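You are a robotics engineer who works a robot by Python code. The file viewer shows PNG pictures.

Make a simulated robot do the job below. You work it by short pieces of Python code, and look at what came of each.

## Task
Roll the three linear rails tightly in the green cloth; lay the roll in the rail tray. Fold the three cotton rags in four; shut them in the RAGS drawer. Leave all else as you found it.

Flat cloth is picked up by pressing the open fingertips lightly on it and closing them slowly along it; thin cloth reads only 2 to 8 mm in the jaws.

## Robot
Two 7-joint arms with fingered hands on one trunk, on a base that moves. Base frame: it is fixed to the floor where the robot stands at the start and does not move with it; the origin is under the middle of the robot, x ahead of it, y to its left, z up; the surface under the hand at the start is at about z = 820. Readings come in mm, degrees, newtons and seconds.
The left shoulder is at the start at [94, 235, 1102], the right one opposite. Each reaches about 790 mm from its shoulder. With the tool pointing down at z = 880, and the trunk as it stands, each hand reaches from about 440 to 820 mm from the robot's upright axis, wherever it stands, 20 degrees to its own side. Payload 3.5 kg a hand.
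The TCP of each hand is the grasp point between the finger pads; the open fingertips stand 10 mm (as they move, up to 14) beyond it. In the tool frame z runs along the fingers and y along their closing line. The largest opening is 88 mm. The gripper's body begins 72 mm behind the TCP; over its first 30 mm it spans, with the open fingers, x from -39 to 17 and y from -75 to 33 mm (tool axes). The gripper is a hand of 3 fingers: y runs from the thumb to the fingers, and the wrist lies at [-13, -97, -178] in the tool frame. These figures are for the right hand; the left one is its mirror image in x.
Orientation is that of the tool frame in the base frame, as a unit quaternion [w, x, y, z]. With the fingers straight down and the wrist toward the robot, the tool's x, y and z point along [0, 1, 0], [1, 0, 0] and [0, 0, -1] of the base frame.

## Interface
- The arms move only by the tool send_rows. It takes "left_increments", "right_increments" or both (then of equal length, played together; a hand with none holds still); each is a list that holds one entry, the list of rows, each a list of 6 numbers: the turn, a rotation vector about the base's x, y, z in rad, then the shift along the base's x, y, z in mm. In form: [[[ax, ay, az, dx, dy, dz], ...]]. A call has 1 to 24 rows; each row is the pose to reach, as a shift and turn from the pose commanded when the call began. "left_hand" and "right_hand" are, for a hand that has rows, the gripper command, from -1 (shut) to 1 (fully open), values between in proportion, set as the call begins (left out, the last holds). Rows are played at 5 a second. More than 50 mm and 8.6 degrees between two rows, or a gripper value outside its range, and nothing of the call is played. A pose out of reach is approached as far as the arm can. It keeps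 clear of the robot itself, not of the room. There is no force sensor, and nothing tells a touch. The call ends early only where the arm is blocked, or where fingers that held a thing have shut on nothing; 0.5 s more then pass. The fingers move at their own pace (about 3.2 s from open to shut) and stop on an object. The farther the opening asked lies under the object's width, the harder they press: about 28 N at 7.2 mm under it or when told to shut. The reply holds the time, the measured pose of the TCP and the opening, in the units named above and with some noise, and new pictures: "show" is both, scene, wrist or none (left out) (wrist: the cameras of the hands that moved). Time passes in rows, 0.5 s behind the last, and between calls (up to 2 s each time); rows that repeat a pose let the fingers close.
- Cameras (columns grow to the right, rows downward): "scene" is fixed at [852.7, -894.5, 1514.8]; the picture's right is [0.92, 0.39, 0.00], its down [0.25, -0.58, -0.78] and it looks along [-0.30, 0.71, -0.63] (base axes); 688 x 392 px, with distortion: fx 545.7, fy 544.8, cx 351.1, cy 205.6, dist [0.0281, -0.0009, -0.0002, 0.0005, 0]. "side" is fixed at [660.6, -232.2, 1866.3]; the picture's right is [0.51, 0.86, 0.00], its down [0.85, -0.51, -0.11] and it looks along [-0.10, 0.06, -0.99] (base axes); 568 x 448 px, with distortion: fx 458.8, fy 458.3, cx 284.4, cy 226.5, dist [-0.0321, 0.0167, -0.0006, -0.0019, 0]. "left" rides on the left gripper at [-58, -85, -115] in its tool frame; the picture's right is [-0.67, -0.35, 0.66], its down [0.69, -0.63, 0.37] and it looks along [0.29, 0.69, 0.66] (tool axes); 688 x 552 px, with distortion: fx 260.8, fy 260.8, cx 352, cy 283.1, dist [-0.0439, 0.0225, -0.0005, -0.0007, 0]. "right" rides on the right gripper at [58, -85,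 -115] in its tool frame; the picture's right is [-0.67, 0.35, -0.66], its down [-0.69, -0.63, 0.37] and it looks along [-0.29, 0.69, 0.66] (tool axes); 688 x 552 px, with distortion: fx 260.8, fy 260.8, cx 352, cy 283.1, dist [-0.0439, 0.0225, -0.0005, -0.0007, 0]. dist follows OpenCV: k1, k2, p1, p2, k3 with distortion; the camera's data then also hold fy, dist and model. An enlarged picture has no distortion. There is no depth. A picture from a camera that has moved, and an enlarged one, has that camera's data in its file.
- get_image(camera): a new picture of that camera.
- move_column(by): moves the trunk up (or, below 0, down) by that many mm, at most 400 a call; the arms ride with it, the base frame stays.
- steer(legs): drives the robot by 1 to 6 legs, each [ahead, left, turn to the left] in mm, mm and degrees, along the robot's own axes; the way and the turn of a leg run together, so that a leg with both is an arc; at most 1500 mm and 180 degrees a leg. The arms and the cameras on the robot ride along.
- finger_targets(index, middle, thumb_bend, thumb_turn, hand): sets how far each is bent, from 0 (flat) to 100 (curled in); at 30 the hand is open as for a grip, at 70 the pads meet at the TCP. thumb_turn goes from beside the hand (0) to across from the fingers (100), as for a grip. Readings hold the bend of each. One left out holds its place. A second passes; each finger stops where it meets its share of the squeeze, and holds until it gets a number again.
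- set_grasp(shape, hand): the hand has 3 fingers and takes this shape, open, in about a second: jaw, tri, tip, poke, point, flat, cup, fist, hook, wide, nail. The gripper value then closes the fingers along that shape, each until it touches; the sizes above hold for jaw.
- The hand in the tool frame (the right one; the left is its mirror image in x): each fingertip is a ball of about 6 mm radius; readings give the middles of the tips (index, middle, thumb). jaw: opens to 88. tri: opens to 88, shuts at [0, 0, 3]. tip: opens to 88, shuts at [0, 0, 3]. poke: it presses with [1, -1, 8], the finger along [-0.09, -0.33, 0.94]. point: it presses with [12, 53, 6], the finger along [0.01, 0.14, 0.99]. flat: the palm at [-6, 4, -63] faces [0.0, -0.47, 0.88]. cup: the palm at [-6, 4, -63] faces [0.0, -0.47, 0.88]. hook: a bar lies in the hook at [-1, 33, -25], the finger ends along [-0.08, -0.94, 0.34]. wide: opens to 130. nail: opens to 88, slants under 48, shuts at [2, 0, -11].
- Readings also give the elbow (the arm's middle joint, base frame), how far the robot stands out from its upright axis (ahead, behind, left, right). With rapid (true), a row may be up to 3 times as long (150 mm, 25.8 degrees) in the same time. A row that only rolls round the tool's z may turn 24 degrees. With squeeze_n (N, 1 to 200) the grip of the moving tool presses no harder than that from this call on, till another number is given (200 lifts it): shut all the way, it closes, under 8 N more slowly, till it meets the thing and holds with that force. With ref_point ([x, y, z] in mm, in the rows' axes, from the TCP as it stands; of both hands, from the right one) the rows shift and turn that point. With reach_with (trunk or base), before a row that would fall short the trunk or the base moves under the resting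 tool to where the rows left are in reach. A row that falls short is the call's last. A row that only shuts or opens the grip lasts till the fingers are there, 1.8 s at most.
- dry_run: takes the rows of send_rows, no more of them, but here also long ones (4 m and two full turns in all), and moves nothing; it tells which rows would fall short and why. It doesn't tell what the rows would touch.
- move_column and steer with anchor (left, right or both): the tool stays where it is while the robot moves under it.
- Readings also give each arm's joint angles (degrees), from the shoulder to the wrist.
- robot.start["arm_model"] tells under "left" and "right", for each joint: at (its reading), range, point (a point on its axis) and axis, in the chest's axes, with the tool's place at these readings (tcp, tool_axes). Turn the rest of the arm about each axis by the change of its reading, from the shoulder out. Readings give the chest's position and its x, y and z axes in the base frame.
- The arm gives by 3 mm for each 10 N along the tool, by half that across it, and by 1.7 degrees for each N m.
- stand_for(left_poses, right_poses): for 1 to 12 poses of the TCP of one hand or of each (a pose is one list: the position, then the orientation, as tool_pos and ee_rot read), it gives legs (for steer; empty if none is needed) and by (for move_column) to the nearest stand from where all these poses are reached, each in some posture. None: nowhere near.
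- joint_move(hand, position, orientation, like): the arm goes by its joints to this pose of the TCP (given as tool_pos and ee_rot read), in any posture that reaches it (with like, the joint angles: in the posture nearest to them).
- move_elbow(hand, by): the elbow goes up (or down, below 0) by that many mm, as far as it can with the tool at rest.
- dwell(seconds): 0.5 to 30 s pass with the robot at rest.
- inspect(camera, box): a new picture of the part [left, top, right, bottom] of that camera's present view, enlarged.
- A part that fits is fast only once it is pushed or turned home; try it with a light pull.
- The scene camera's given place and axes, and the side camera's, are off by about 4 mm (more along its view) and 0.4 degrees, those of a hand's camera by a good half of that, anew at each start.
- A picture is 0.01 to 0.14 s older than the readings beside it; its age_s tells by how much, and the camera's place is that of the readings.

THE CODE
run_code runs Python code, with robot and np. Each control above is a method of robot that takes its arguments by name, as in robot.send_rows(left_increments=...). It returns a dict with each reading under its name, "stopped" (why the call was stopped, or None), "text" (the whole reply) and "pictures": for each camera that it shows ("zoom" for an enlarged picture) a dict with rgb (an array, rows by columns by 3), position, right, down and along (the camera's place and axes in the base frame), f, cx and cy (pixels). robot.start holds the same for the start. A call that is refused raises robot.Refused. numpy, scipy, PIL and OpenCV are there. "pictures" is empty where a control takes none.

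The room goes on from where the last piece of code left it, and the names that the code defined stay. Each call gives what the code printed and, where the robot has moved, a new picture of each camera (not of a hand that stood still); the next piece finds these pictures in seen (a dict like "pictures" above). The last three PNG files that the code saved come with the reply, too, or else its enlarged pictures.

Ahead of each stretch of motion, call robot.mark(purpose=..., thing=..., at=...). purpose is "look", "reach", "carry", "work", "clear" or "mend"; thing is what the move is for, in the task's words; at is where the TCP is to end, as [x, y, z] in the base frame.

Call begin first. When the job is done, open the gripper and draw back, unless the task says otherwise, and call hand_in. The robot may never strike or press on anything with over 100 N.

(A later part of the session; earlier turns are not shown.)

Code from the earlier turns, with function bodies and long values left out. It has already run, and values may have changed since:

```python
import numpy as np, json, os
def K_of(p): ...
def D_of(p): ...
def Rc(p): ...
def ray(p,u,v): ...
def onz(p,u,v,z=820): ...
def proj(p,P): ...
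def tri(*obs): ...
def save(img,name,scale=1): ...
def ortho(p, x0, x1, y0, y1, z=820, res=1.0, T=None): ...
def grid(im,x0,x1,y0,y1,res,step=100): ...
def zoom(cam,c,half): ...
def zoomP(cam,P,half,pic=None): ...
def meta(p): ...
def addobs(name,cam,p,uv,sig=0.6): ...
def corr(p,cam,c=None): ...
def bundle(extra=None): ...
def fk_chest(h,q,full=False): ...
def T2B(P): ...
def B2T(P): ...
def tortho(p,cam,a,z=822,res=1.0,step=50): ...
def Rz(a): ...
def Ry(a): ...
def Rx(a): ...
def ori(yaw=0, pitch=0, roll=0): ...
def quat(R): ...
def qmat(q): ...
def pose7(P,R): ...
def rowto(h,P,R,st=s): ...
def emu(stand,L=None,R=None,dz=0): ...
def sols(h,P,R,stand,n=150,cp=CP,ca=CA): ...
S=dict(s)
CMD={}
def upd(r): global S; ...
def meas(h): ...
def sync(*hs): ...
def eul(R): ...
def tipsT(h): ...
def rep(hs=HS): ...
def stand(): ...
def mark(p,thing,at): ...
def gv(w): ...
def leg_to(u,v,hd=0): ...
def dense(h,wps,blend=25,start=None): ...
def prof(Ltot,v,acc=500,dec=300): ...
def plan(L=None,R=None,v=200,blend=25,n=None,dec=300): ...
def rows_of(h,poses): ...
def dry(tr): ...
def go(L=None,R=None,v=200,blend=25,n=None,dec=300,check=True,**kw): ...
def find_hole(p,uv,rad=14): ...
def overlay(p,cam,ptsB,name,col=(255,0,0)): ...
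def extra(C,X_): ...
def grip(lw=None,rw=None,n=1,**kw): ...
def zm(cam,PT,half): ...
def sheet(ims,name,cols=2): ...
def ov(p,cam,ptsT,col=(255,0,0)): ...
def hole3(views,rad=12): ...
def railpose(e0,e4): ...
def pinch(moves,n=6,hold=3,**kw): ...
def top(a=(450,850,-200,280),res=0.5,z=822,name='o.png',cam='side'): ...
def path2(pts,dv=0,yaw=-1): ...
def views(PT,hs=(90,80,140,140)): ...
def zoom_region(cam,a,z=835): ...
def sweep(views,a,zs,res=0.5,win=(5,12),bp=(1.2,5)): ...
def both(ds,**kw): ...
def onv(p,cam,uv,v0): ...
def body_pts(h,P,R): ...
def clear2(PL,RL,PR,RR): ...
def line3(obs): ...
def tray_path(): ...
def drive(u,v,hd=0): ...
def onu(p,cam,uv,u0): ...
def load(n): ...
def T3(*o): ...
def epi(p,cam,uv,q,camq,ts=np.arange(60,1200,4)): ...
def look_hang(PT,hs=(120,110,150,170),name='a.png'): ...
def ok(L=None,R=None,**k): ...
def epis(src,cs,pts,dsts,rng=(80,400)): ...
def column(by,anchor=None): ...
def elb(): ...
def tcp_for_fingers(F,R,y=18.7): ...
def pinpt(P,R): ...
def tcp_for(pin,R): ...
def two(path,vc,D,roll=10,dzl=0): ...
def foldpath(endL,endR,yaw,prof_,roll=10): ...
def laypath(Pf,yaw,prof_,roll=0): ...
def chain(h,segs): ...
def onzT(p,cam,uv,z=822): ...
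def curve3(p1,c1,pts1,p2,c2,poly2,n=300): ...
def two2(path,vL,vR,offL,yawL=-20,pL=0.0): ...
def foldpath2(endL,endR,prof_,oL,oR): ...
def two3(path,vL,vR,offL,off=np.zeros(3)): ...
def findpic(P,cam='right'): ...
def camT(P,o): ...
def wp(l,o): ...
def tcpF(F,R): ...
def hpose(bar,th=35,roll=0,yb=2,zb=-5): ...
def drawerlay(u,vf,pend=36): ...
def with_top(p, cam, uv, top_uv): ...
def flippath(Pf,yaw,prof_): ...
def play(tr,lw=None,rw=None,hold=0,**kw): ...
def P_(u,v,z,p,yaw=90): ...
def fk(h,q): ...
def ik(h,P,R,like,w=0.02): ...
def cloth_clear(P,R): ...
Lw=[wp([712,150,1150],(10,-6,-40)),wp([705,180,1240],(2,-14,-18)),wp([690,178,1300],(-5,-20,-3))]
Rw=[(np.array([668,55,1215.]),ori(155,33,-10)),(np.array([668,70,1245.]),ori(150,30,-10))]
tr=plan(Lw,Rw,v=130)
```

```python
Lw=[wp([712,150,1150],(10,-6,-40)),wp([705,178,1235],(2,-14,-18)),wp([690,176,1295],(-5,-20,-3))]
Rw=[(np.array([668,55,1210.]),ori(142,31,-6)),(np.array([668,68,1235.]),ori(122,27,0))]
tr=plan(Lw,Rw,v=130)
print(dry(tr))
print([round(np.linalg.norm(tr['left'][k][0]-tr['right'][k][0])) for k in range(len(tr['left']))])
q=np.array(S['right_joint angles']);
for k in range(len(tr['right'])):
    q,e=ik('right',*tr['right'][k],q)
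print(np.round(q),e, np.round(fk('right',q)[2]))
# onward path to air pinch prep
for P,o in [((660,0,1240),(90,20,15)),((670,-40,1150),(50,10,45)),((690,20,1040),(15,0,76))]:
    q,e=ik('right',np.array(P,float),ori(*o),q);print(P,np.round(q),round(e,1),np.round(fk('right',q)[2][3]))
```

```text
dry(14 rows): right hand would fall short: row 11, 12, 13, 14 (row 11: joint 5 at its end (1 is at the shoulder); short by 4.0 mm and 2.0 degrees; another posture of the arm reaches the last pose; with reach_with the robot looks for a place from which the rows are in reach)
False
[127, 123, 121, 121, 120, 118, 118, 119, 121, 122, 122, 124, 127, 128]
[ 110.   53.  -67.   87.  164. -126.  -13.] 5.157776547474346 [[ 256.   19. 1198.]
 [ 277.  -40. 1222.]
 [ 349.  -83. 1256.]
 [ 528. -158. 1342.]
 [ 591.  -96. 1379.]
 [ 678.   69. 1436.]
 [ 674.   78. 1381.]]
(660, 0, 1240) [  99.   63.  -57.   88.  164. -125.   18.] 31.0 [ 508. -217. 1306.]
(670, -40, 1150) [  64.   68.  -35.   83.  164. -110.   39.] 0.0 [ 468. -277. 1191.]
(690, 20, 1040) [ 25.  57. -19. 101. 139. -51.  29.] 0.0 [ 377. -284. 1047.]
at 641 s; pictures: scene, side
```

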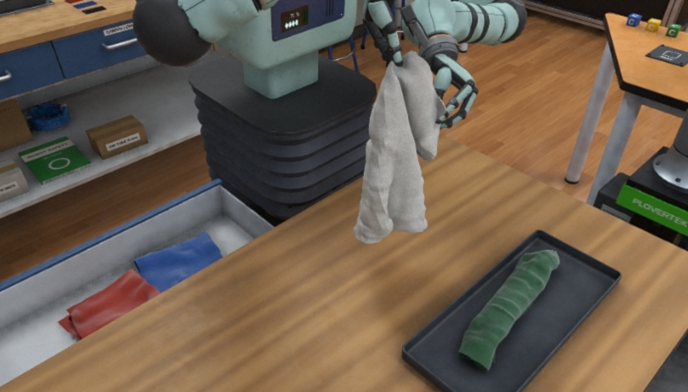

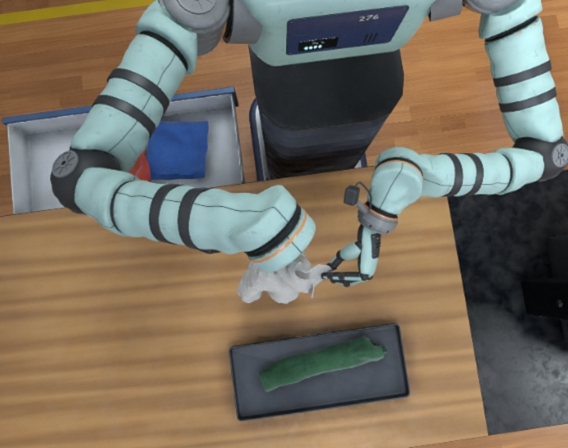

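```python
Lw=[wp([712,148,1145],(10,-6,-40)),wp([705,174,1220],(2,-14,-18)),wp([690,168,1275],(-5,-20,-3))]
for o in [(135,22,-22),(125,15,-25),(140,25,-15)]:
    Rw=[(np.array([668,66,1215.]),ori(*o))]
    tr=plan(Lw,Rw,v=130)
    print(o,dry(tr))
    print([round(np.linalg.norm(tr['left'][k][0]-tr['right'][k][0])) for k in range(len(tr['left']))])
    q=np.array(S['right_joint angles']);
    for k in range(len(tr['right'])):
        q,e=ik('right',*tr['right'][k],q)
    print(np.round(q),e, np.round(fk('right',q)[2][3:]))
for P,o in [((660,10,1235),(110,10,-18)),((660,-50,1200),(70,0,10)),((670,-50,1120),(40,0,45)),((690,20,1040),(15,0,76))]:
    q,e=ik('right',np.array(P,float),ori(*o),q);print(P,np.round(q),round(e,1),np.round(fk('right',q)[2][3]))
```

```text
dry(14 rows): every row is in reach
(135, 22, -22) True
[126, 121, 119, 118, 117, 115, 114, 115, 117, 118, 118, 119, 122, 123]
[  88.   56.  -39.  100.  152. -121.  -34.] 4.488845944671971e-05 [[ 530. -204. 1256.]
 [ 585. -146. 1308.]
 [ 648.    9. 1409.]
 [ 649.   31. 1358.]]
dry(14 rows): every row is in reach
(125, 15, -25) True
[126, 121, 119, 118, 117, 115, 115, 116, 118, 119, 118, 119, 122, 123]
[  83.   57.  -35.  102.  148. -114.  -30.] 0.0001053376075253068 [[ 523. -218. 1241.]
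 [ 579. -161. 1296.]
 [ 645.  -12. 1401.]
 [ 648.   17. 1354.]]
dry(14 rows): every row is in reach
(140, 25, -15) True
[126, 121, 119, 118, 117, 115, 114, 115, 117, 118, 117, 119, 122, 123]
[  94.   54.  -46.   97.  158. -127.  -32.] 1.1473114581841787e-05 [[ 535. -190. 1277.]
 [ 591. -128. 1326.]
 [ 657.   31. 1415.]
 [ 655.   48. 1362.]]
(660, 10, 1235) [  86.   69.  -39.  100.  155. -111.  -21.] 0.0 [ 486. -254. 1271.]
(660, -50, 1200) [  79.   80.  -46.   96.  158. -100.    4.] 0.0 [ 439. -293. 1266.]
(670, -50, 1120) [ 60.  82. -48.  94. 164. -78.  14.] 0.0 [ 413. -314. 1219.]
(690, 20, 1040) [ 35.  70. -41. 102. 164. -38.   4.] 0.0 [ 392. -310. 1117.]
at 641 s; pictures: scene, side
```

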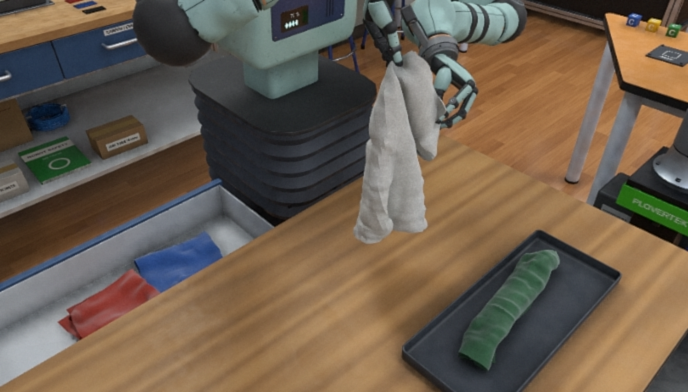

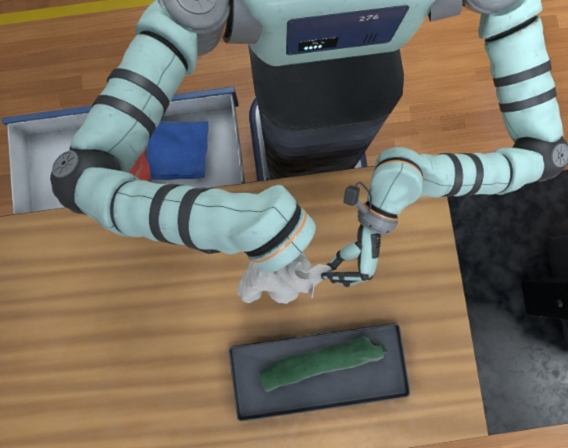

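```python
mark('mend','grey rag',[690,168,1280])
Lw=[wp([712,150,1145],(10,-6,-40)),wp([705,178,1220],(2,-14,-18)),wp([690,168,1278],(-5,-20,-3))]
Rw=[(np.array([668,72,1206.]),ori(125,15,-25))]
tr=plan(Lw,Rw,v=120)
assert dry(tr)
print([round(np.linalg.norm(tr['left'][k][0]-tr['right'][k][0])) for k in range(len(tr['left']))])
play(tr)
a,c,b,d=look_hang(np.array([690,120,1150.]),hs=(150,120,300,300))
```

```text
dry(15 rows): every row is in reach
[126, 121, 118, 117, 116, 115, 114, 114, 116, 119, 119, 119, 120, 123, 125]
left joints allow a turn about the tool's z of: [140.0, -80.0]
right joints allow a turn about the tool's z of: [150.0, -30.0]
L t=644.9 [ 692.   167.7 1281.7] ypr [ -5.  -20.   -3.2] dev [-0.3 -0.2 -0.3] w 0.0 bend [72.0, 71.0, 70.0, 100.0] q [ 111   40  -58  108  100 -120  123]
R t=644.9 [ 667.7   70.4 1205.8] ypr [125.2  14.7 -25. ] dev [-0.3 -1.6 -0.2] w 0.0 bend [72.0, 71.0, 69.0, 100.0] q [  83   57  -36  104  146 -112  -30]
at 645 s; pictures: scene, right, left, side, a.png
```

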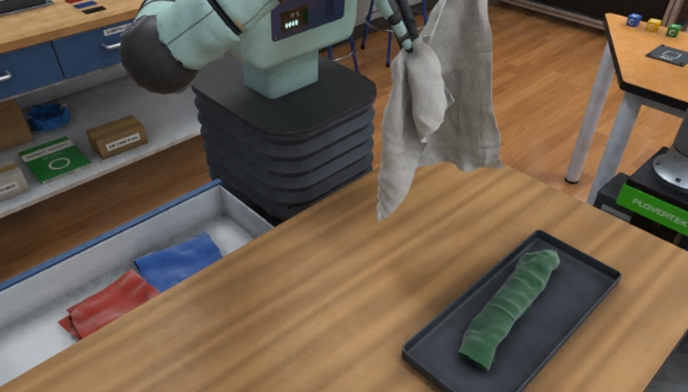

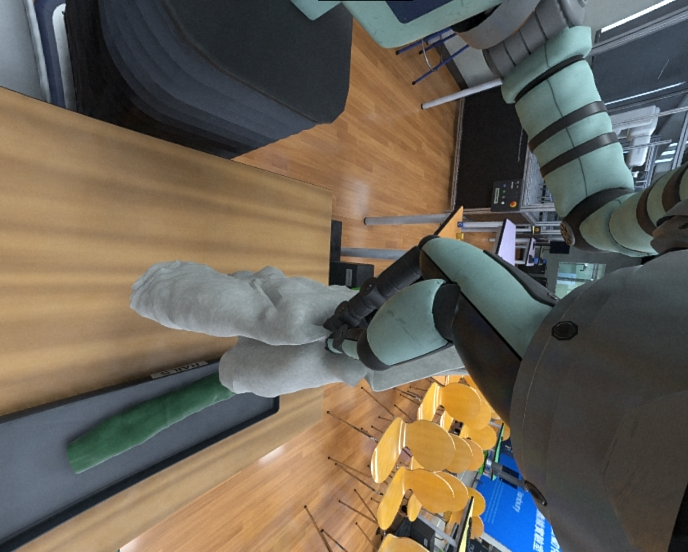

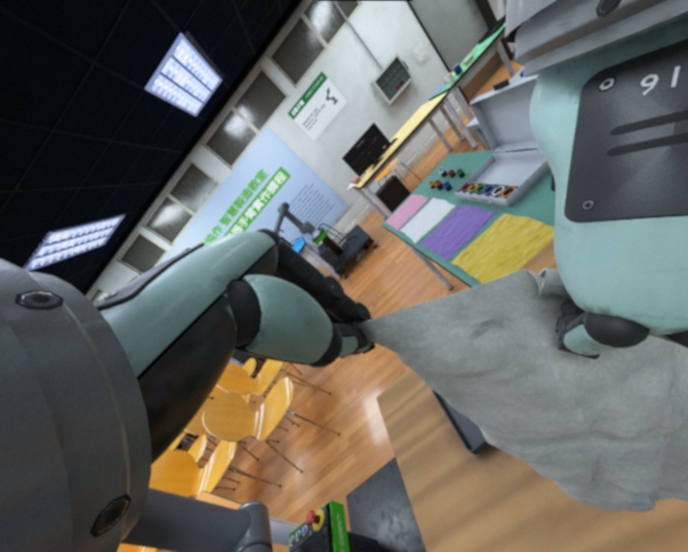

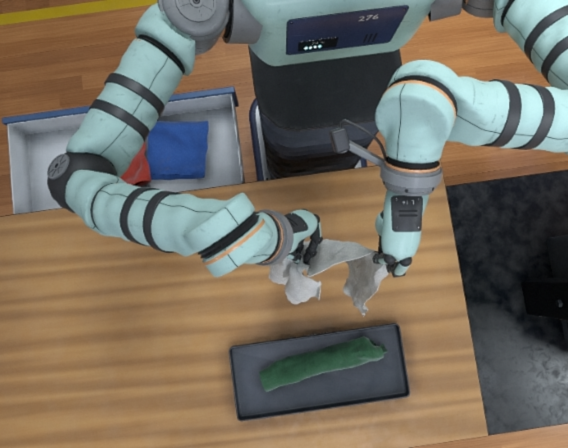

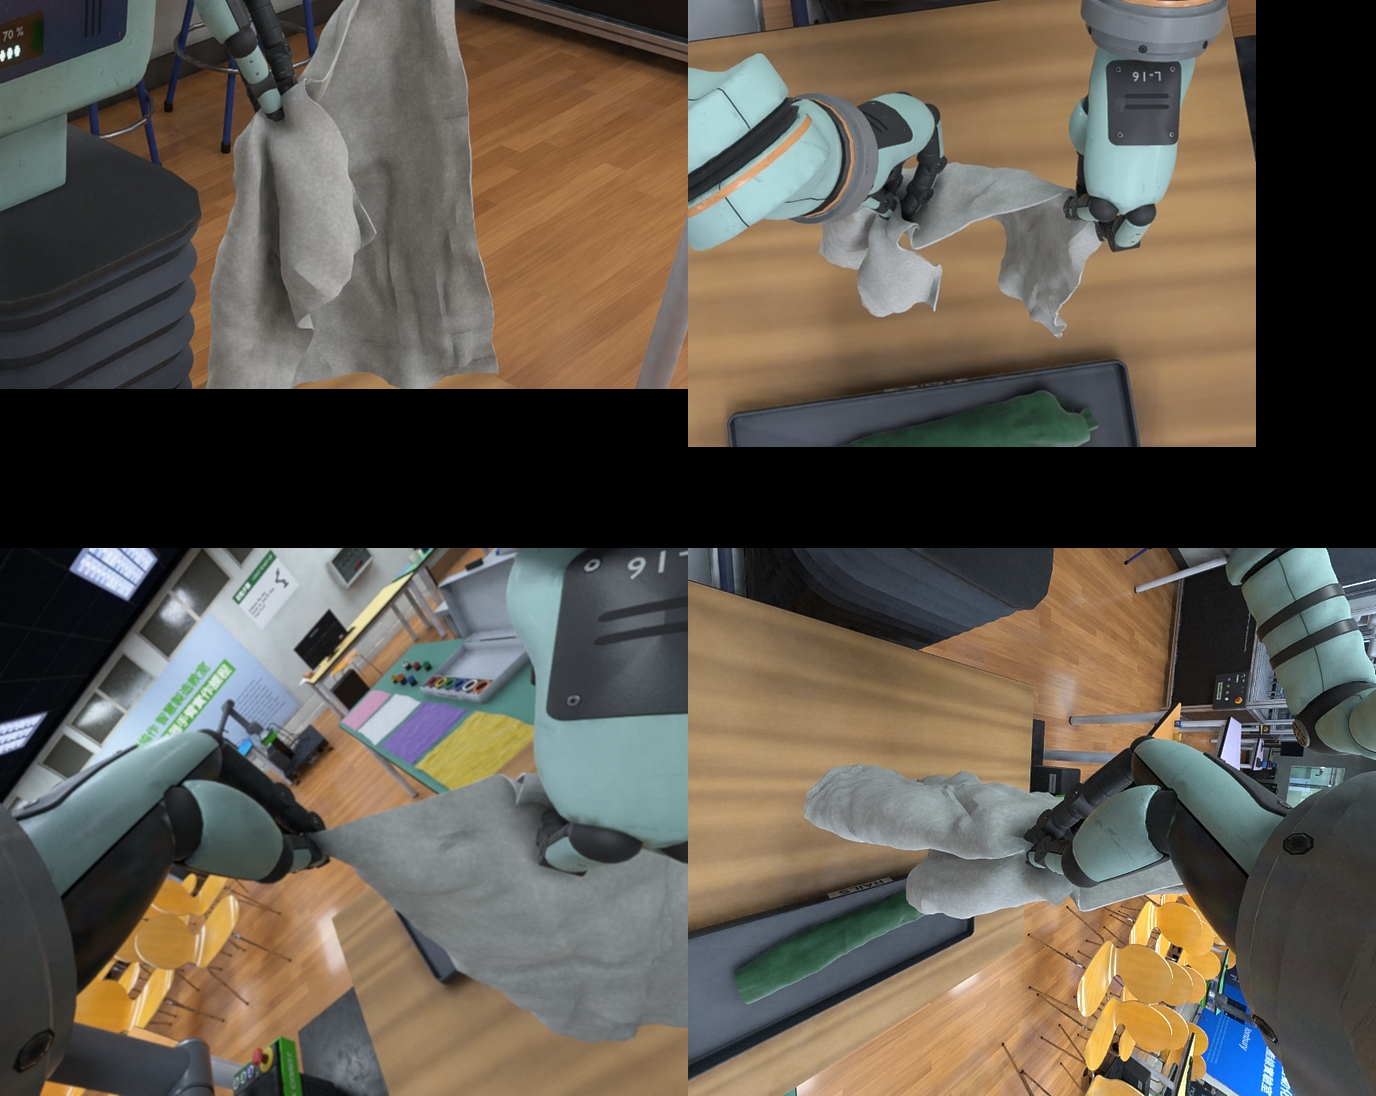

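```python
mark('clear','grey rag',[660,-60,1130])
Rw=[(np.array([662,45,1228.]),ori(120,12,-24)),(np.array([660,-10,1225.]),ori(100,6,-10)),(np.array([660,-55,1190.]),ori(70,0,12)),(np.array([665,-60,1110.]),ori(35,0,50))]
Lw=[wp([690,175,1310],(-5,-20,0))]
assert ok(Lw,Rw,v=170)
grip(rw=30,n=4)
go(Lw,Rw,v=170)
elb()
a,c,b,d=look_hang(np.array([700,170,1080.]),hs=(170,90,250,200))
```

```text
right joints allow a turn about the tool's z of: [150.0, -30.0]
R t=647.0 [ 667.5   70.1 1205.8] ypr [125.1  14.6 -25. ] dev [-0.5 -1.9 -0.2] w 30.8 bend [56.0, 56.0, 56.0, 100.0] q [  83   57  -35  104  146 -112  -30]
dry(22 rows): every row is in reach
left joints allow a turn about the tool's z of: [130.0, -70.0]
right joints allow a turn about the tool's z of: [110.0, -30.0]
L t=651.8 [ 692.5  174.6 1314.1] ypr [ -4.9 -20.    0.3] dev [ 0.3 -0.2  0.1] w 0.0 bend [72.0, 71.0, 70.0, 100.0] q [ 116   40  -58  103  105 -122  120]
R t=651.8 [ 664.5  -62.4 1109.5] ypr [34.6 -0.2 50. ] dev [-0.5 -2.4 -0.5] w 30.8 bend [56.0, 56.0, 56.0, 100.0] q [ 45  81 -32  96 160 -76  19]
elbows [[540.0, 475.0, 1364.0], [391.0, -323.0, 1188.0]]
at 652 s; pictures: scene, right, left, side, a.png
```

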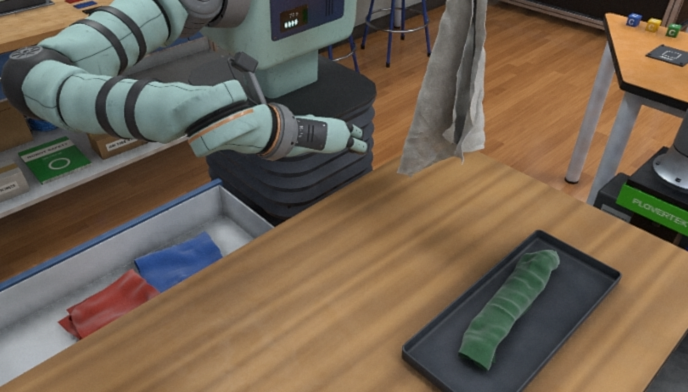

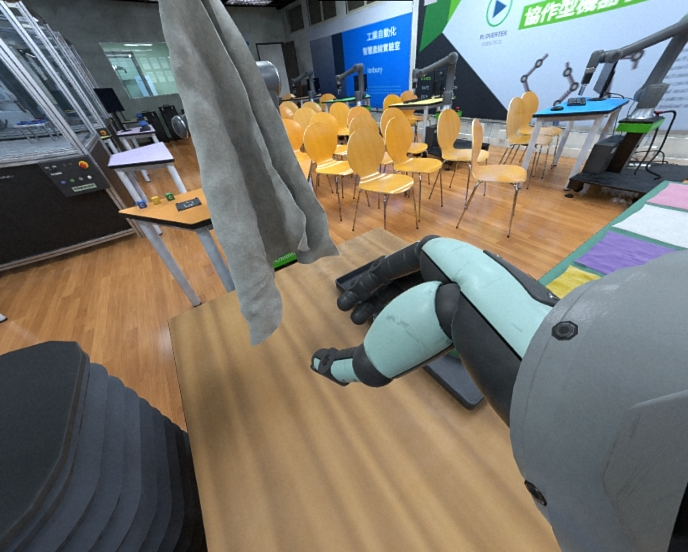

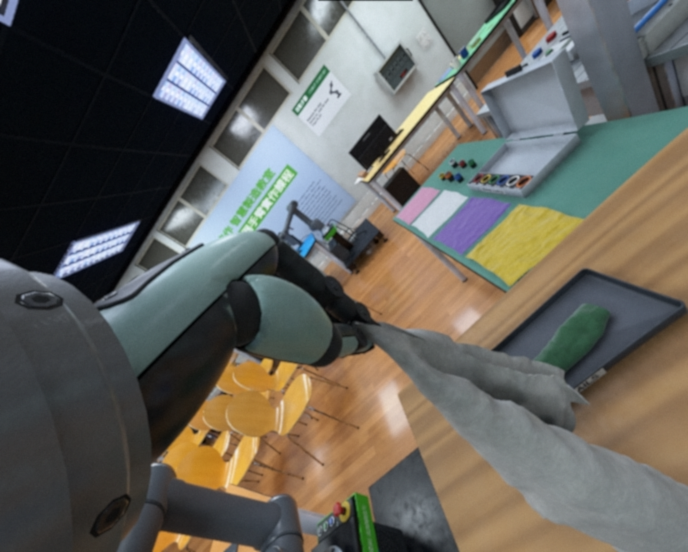

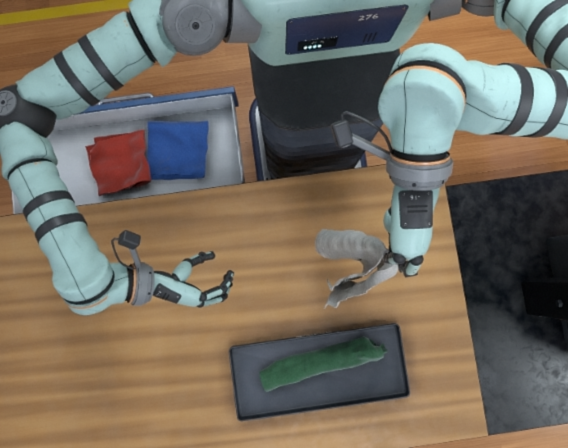

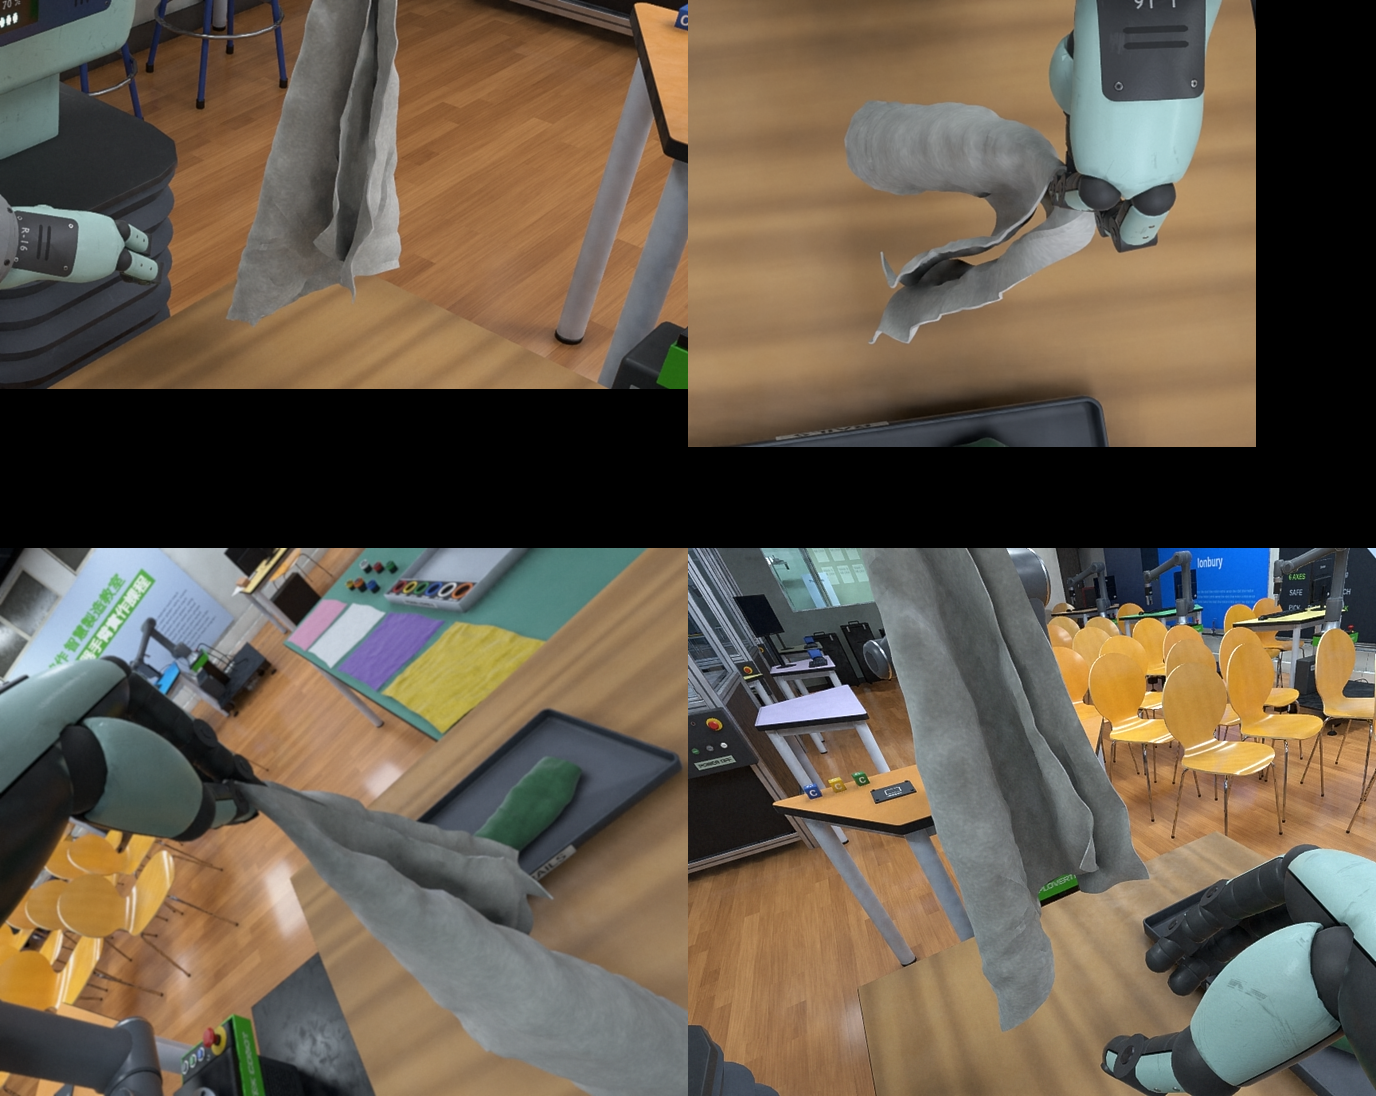

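```python
PT=np.array([735,165,1040.])
a=zm('scene',PT,55);c=zm('side',PT,50);b=zm('left',PT,80);d=zm('right',PT,70)
sheet([a,c,b,d],'a.png')
```

```text
at 654 s; pictures: a.png
```

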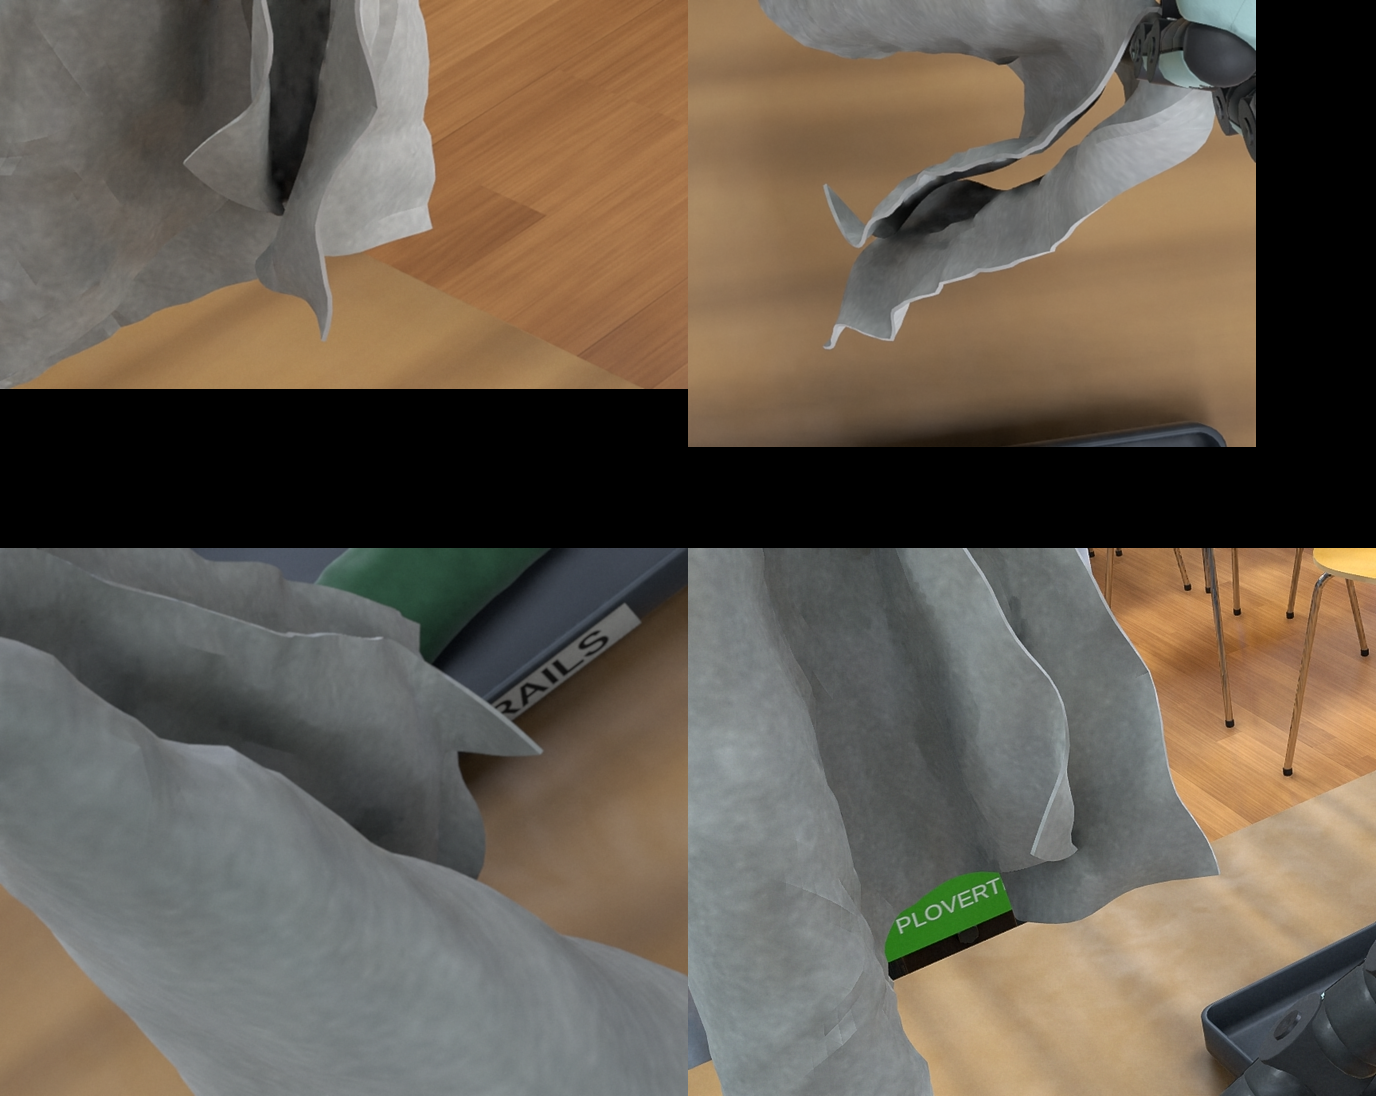

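```python
print('A',T3((a,'scene',(184,162)),(c,'side',(138,185)),(b,'left',(543,204)),(d,'right',(345,305))))
print('B',T3((a,'scene',(324,341)),(c,'side',(136,347)),(d,'right',(530,327))))
print('B2',T3((a,'scene',(376,107)),(c,'side',(366,250)),(d,'right',(463,125))))
print('B3',T3((a,'scene',(319,230)),(c,'side',(205,338)),(d,'right',(486,245))))
print('A2',T3((a,'scene',(250,113)),(c,'side',(174,245)),(d,'right',(379,225))))
print(pinpt(*CMD['left']))
```

```text
A (array([ 714.8,  118.4, 1061.3]), array([0.5, 0.8, 0.6, 0.3]))
B (array([ 765.9,  113.2, 1034.7]), array([0.5, 0.7, 0.7]))
B2 (array([ 754.2,  163.8, 1078.4]), array([13.6, 21.2, 22.8]))
B3 (array([ 760.1,  127. , 1057.9]), array([7.7, 7.4, 2.3]))
A2 (array([ 731.3,  123.8, 1078.4]), array([3.2, 3.5, 2.2]))
[ 690.  175. 1310.]
at 654 s; pictures: none, as the robot has not moved
```

```python
print('A top (scene->left)')
At=curve3(a,'scene',[(200,149),(220,133),(250,113),(262,90),(271,60),(268,30),(264,2)],b,'left',[(543,204),(490,160),(440,125),(410,102),(385,88),(330,87),(290,85),(200,60),(100,33),(50,10)])
print('A top (scene->right)')
At2=curve3(a,'scene',[(200,149),(220,133),(250,113),(262,90),(271,60),(268,30),(264,2)],d,'right',[(345,305),(360,265),(375,230),(381,190),(377,160),(368,140),(330,90),(305,45),(278,0)])
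print('A low (left->scene)')
Al=curve3(b,'left',[(520,206),(490,204),(458,202),(462,235),(478,265),(485,295)],a,'scene',[(184,162),(205,177),(235,192),(260,204),(283,215),(290,216)])
print('A low (left->right)')
Al=curve3(b,'left',[(520,206),(490,204),(458,202),(462,235),(478,265),(485,295),(480,325)],d,'right',[(345,305),(355,310),(370,312),(388,302),(370,313),(345,320),(315,322),(290,322),(250,332),(215,360),(198,395)])
print('B top (scene->right)')
Bt=curve3(a,'scene',[(330,310),(326,270),(319,230),(330,180),(355,140),(376,107),(368,60),(357,2)],d,'right',[(530,327),(522,300),(500,265),(486,240),(478,200),(463,125),(425,65),(402,25),(395,0)])
print('B low (scene->right)')
Bl=curve3(a,'scene',[(315,315),(300,298),(275,291),(258,278)],d,'right',[(530,327),(490,332),(450,340),(420,358),(390,372),(350,375),(330,365),(315,330)])
```

```text
A top (scene->left)
   (200, 149) [513. 179.] [ 718.7  118.5 1067.4] 0.0
   (220, 133) [480. 153.] [ 723.6  119.  1073.9] 0.0
   (250, 113) [433. 120.] [ 730.6  120.4 1082.1] 0.0
   (262, 90) [411. 102.] [ 732.7  121.  1089.3] 0.0
   (271, 60) [389.  90.] [ 733.1  122.3 1097.3] 0.0
   (268, 30) [383.  88.] [ 730.6  122.9 1104.3] 0.1
   (264, 2) [378.  88.] [ 727.8  123.7 1110.5] 0.1
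A top (scene->right)
   (200, 149) [355. 277.] [ 719.2  117.6 1068. ] 0.0
   (220, 133) [368. 247.] [ 724.4  117.8 1074.8] 0.0
   (250, 113) [378. 209.] [ 730.4  120.6 1082. ] 0.0
   (262, 90) [380. 180.] [ 732.7  121.  1089.3] 0.0
   (271, 60) [372. 148.] [ 733.   122.6 1097.1] 0.0
   (268, 30) [356. 124.] [ 730.5  123.2 1104.2] 0.1
   (264, 2) [339. 102.] [ 727.8  123.9 1110.4] 0.0
A low (left->scene)
   (520, 206) [202. 175.] [ 717.8  121.9 1058. ] 0.0
   (490, 204) [227. 188.] [ 723.2  126.1 1054.5] 0.0
   (458, 202) [256. 202.] [ 729.   130.9 1051. ] 0.0
   (462, 235) [254. 201.] [ 724.9  136.3 1047. ] 0.0
   (478, 265) [241. 195.] [ 719.1  138.9 1045. ] 0.0
   (485, 295) [236. 193.] [ 714.9  143.1 1041.9] 0.0
A low (left->right)
   (520, 206) [355. 310.] [ 718.6  121.9 1056.3] 0.0
   (490, 204) [372. 312.] [ 724.7  126.1 1051. ] 0.0
   (458, 202) [383. 305.] [ 730.1  131.  1048.5] 0.0
   (462, 235) [361. 311.] [ 725.2  136.3 1046.2] 0.0
   (478, 265) [338. 320.] [ 719.3  138.9 1044.4] 0.1
   (485, 295) [315. 322.] [ 713.9  142.9 1044.3] 0.0
   (480, 325) [297. 322.] [ 710.5  148.9 1042.8] 0.0
B top (scene->right)
   (330, 310) [521. 298.] [ 764.9  115.3 1043. ] 0.0
   (326, 270) [505. 272.] [ 761.4  116.2 1052.7] 0.0
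   (319, 230) [489. 245.] [ 757.8  116.1 1062.8] 0.0
   (330, 180) [478. 199.] [ 757.5  117.8 1076. ] 0.1
   (355, 140) [469. 155.] [ 759.5  122.8 1086.1] 0.0
   (376, 107) [460. 120.] [ 760.9  127.6 1093.9] 0.0
   (368, 60) [437.  85.] [ 756.4  128.  1104.7] 0.0
   (357, 2) [410.  39.] [ 751.   127.8 1118.3] 0.0
B low (scene->right)
   (315, 315) [466. 337.] [ 752.5  129.1 1028.8] 0.0
   (300, 298) [377. 373.] [ 732.   153.8 1012.3] 0.0
   (275, 291) [384. 372.] [ 730.6  143.5 1018.6] 0.0
   (258, 278) [372. 373.] [ 726.1  141.6 1021.5] 0.0
at 654 s; pictures: none, as the robot has not moved
```

```python
RA=ori(3,0,76)
pinA=np.array([723.5-3.5,133.5,1067.5])
PA=tcp_for(pinA,RA);print(PA)
pre=PA-26*RA[:,2]
mark('reach','grey rag',PA)
Rw=[(PA-110*RA[:,2]+np.array([-8,0,0]),ori(10,0,70)),(PA-60*RA[:,2],RA),(pre,RA)]
assert ok(R=Rw,v=170)
go(R=Rw,v=170,dec=200)
elb();print(tipsT('right'))
a,c,b,d=views(PA,hs=(55,50,110,110)) if False else (zm('scene',PA,55),zm('side',PA,50),zm('left',PA,80),zm('right',PA,110))
sheet([a,c,b,d],'a.png')
```

```text
[ 723.648  130.776 1068.226]
dry(11 rows): every row is in reach
right joints allow a turn about the tool's z of: [120.0, 0.0]
R t=657.0 [ 724.8  101.7 1073.7] ypr [ 2.6  0.1 76. ] dev [-0.2 -3.9 -0.8] w 30.8 bend [56.0, 56.0, 56.0, 100.0] q [ 63  72 -70 113  93   3  67]
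elbows [[541.0, 474.0, 1363.0], [453.0, -288.0, 1180.0]]
[[ 745.97   107.247 1077.998]
 [ 745.74   103.235 1064.051]
 [ 702.377  103.816 1073.553]]
at 657 s; pictures: scene, right, side, a.png
```

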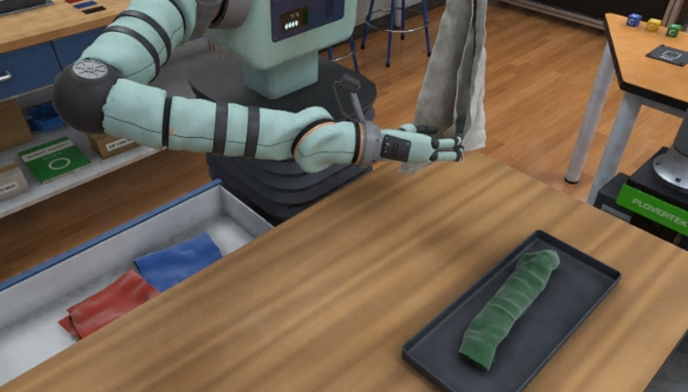

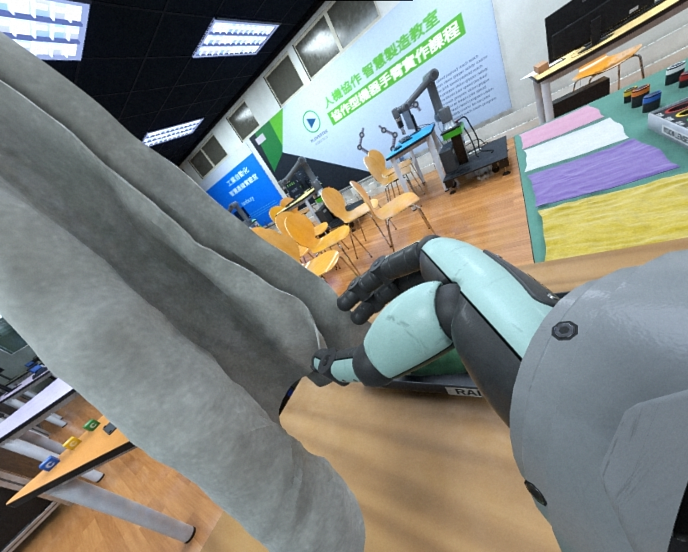

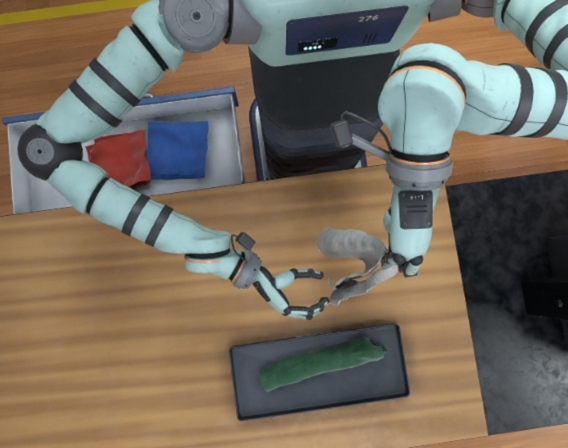

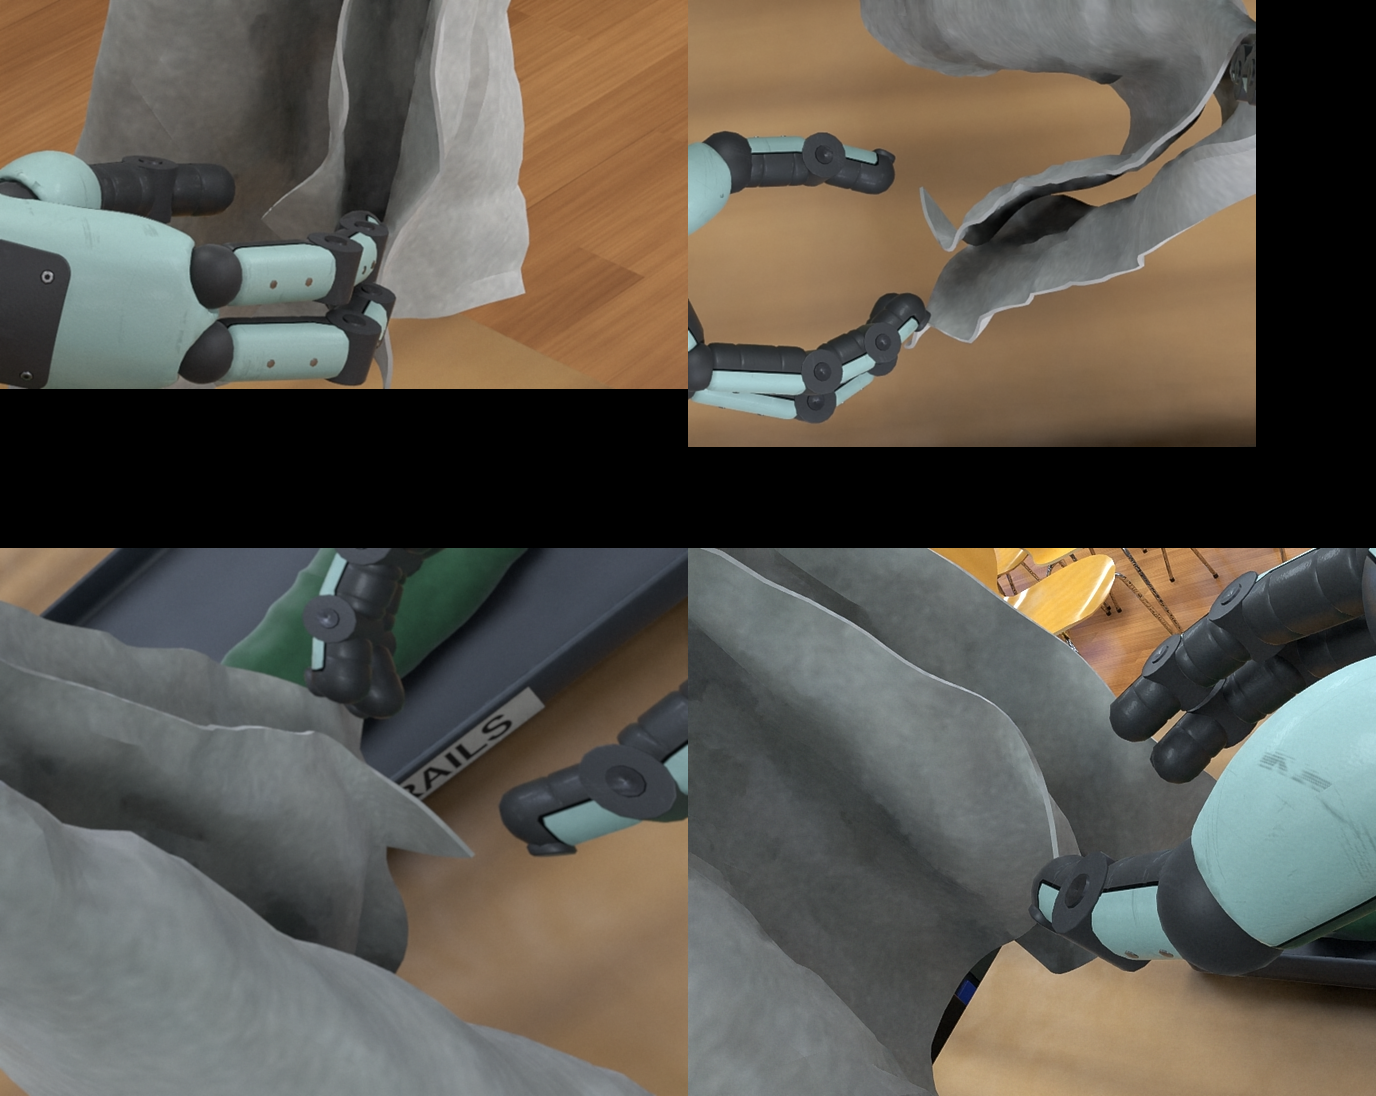

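```python
RA2=ori(5,0,73)
PA2=tcp_for(pinA+np.array([-0.5,1.5,0.5]),RA2)
go(R=[(PA2,RA2)],v=50,dec=150)
print(tipsT('right'))
a,c,b,d=(zm('scene',PA,55),zm('side',PA,50),zm('left',PA,80),zm('right',PA,90))
sheet([a,c,b,d],'a.png')
```

```text
dry(4 rows): every row is in reach
right joints allow a turn about the tool's z of: [120.0, 0.0]
R t=658.2 [ 722.7  130.3 1068. ] ypr [ 4.5  0.1 72.9] dev [-0.6 -2.1 -0.9] w 30.8 bend [56.0, 56.0, 56.0, 100.0] q [ 79  70 -89 113 111  11  49]
[[ 743.631  136.791 1072.038]
 [ 743.584  132.037 1058.324]
 [ 700.19   131.706 1067.695]]
at 659 s; pictures: scene, right, side, a.png
```

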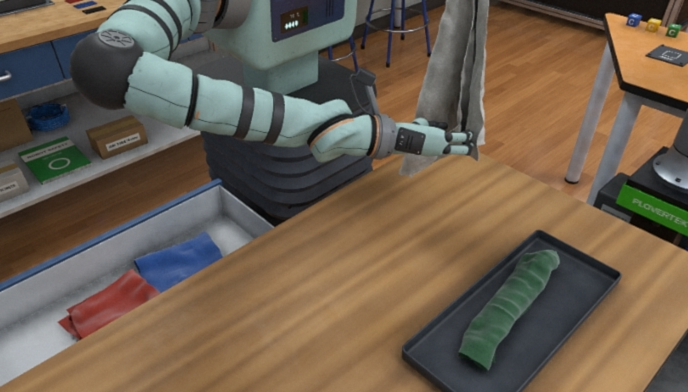

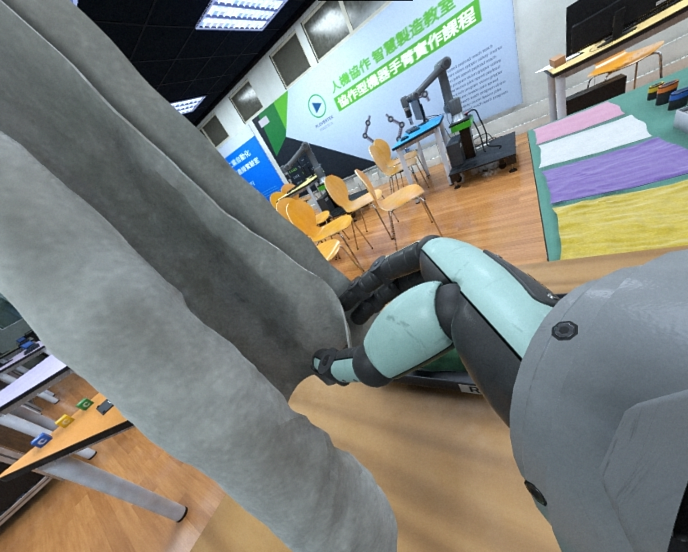

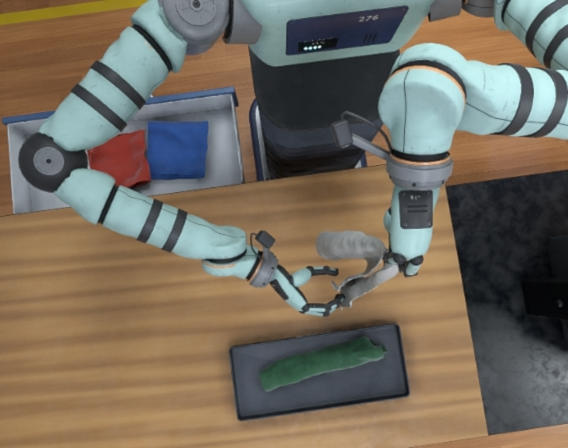

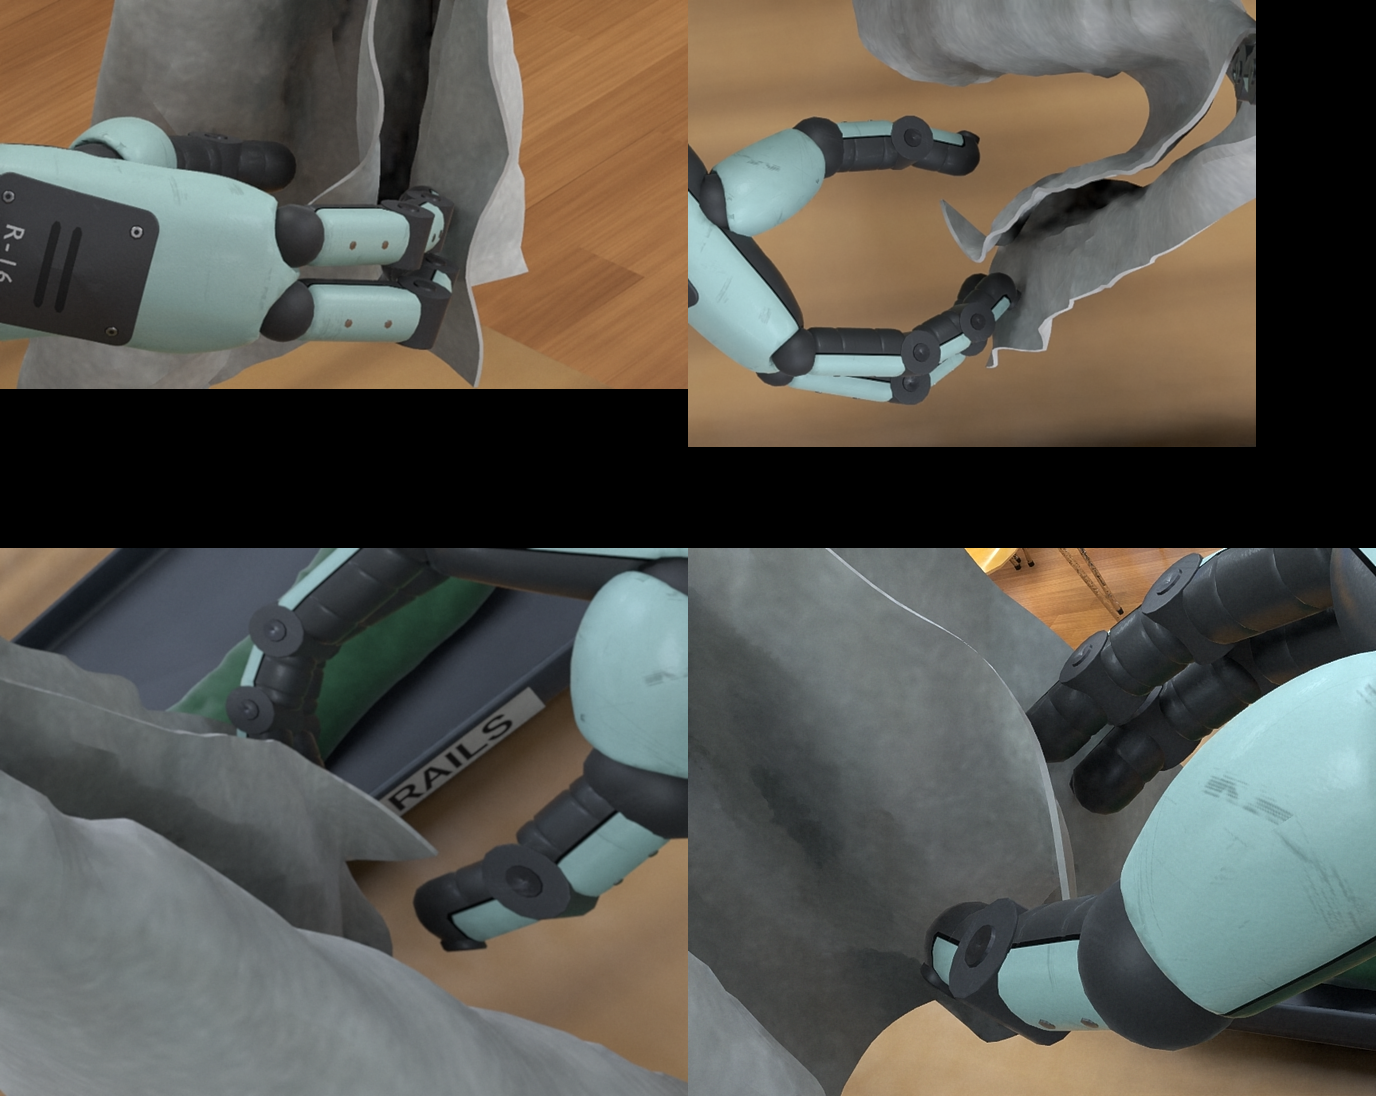

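```python
tip=T3((c,'side',(255,202)),(b,'left',(436,309)));print(tip)
At=curve3(a,'scene',[(312,202),(335,187),(362,167),(374,140),(380,110),(380,80),(372,40)],b,'left',[(436,309),(410,282),(380,258),(330,222),(300,205),(275,192),(235,187),(170,175),(100,150)])
Al=curve3(b,'left',[(400,311),(346,313),(352,340),(385,378)],c,'side',[(255,202),(262,232),(285,258),(293,260),(300,240),(315,215)])
P,R=meas('right');print('tip in tool',R.T@(tip[0]-P));print((At-P)@R);print((Al-P)@R)
```

```text
(array([ 715.2,  123.7, 1054.7]), array([0.5, 0.5]))
   (312, 202) [396. 271.] [ 719.4  122.8 1068.4] 0.0
   (335, 187) [360. 243.] [ 725.   123.7 1074.8] 0.0
   (362, 167) [318. 215.] [ 731.   125.2 1082.4] 0.0
   (374, 140) [294. 202.] [ 732.4  126.7 1090.1] 0.0
   (380, 110) [276. 193.] [ 732.   127.8 1097.8] 0.0
   (380, 80) [265. 191.] [ 730.   129.2 1104.8] 0.0
   (372, 40) [261. 190.] [ 725.7  129.7 1113.8] 0.0
   (400, 311) [269. 240.] [ 728.5  129.1 1032.2] 0.0
   (346, 313) [303. 235.] [ 727.7  138.3 1048.5] 0.0
   (352, 340) [312. 220.] [ 723.4  142.1 1046.4] 0.0
   (385, 378) [309. 225.] [ 725.8  144.5 1016.7] 0.0
tip in tool [-14.491  -7.945  -1.843]
[[ -1.79   -3.81   -7.022]
 [  4.487   1.81   -8.523]
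 [ 12.125   7.855  -9.719]
 [ 19.823   9.359 -10.692]
 [ 27.583   9.106 -11.835]
 [ 34.643   7.151 -12.456]
 [ 43.496   2.923 -14.276]]
[[-34.684   5.813   8.95 ]
 [-16.399   5.622  12.969]
 [-17.179   1.727  17.513]
 [-44.951   4.309  28.289]]
at 659 s; pictures: none, as the robot has not moved
```

```python
pinch({'right':(1.5,2.5,0.5)},n=5,hold=3)
print(S['right_fingertips'] if 'right_fingertips' in S else [k for k in S])
a,c,b,d=(zm('scene',PA,55),zm('side',PA,50),zm('left',PA,80),zm('right',PA,90))
sheet([a,c,b,d],'a.png')
```

```text
right joints allow a turn about the tool's z of: [120.0, 0.0]
R t=661.9 [ 724.5  133.1 1069.3] ypr [ 4.4  0.1 73. ] dev [-0.2 -1.9 -0.1] w 0.0 bend [70.0, 72.0, 70.0, 100.0] q [ 80  69 -90 113 112  11  49]
[[4.9, 1.9, 2.7], [-9.0, -3.6, 3.3], [0.5, -5.2, 3.1]]
at 662 s; pictures: scene, right, side, a.png
```

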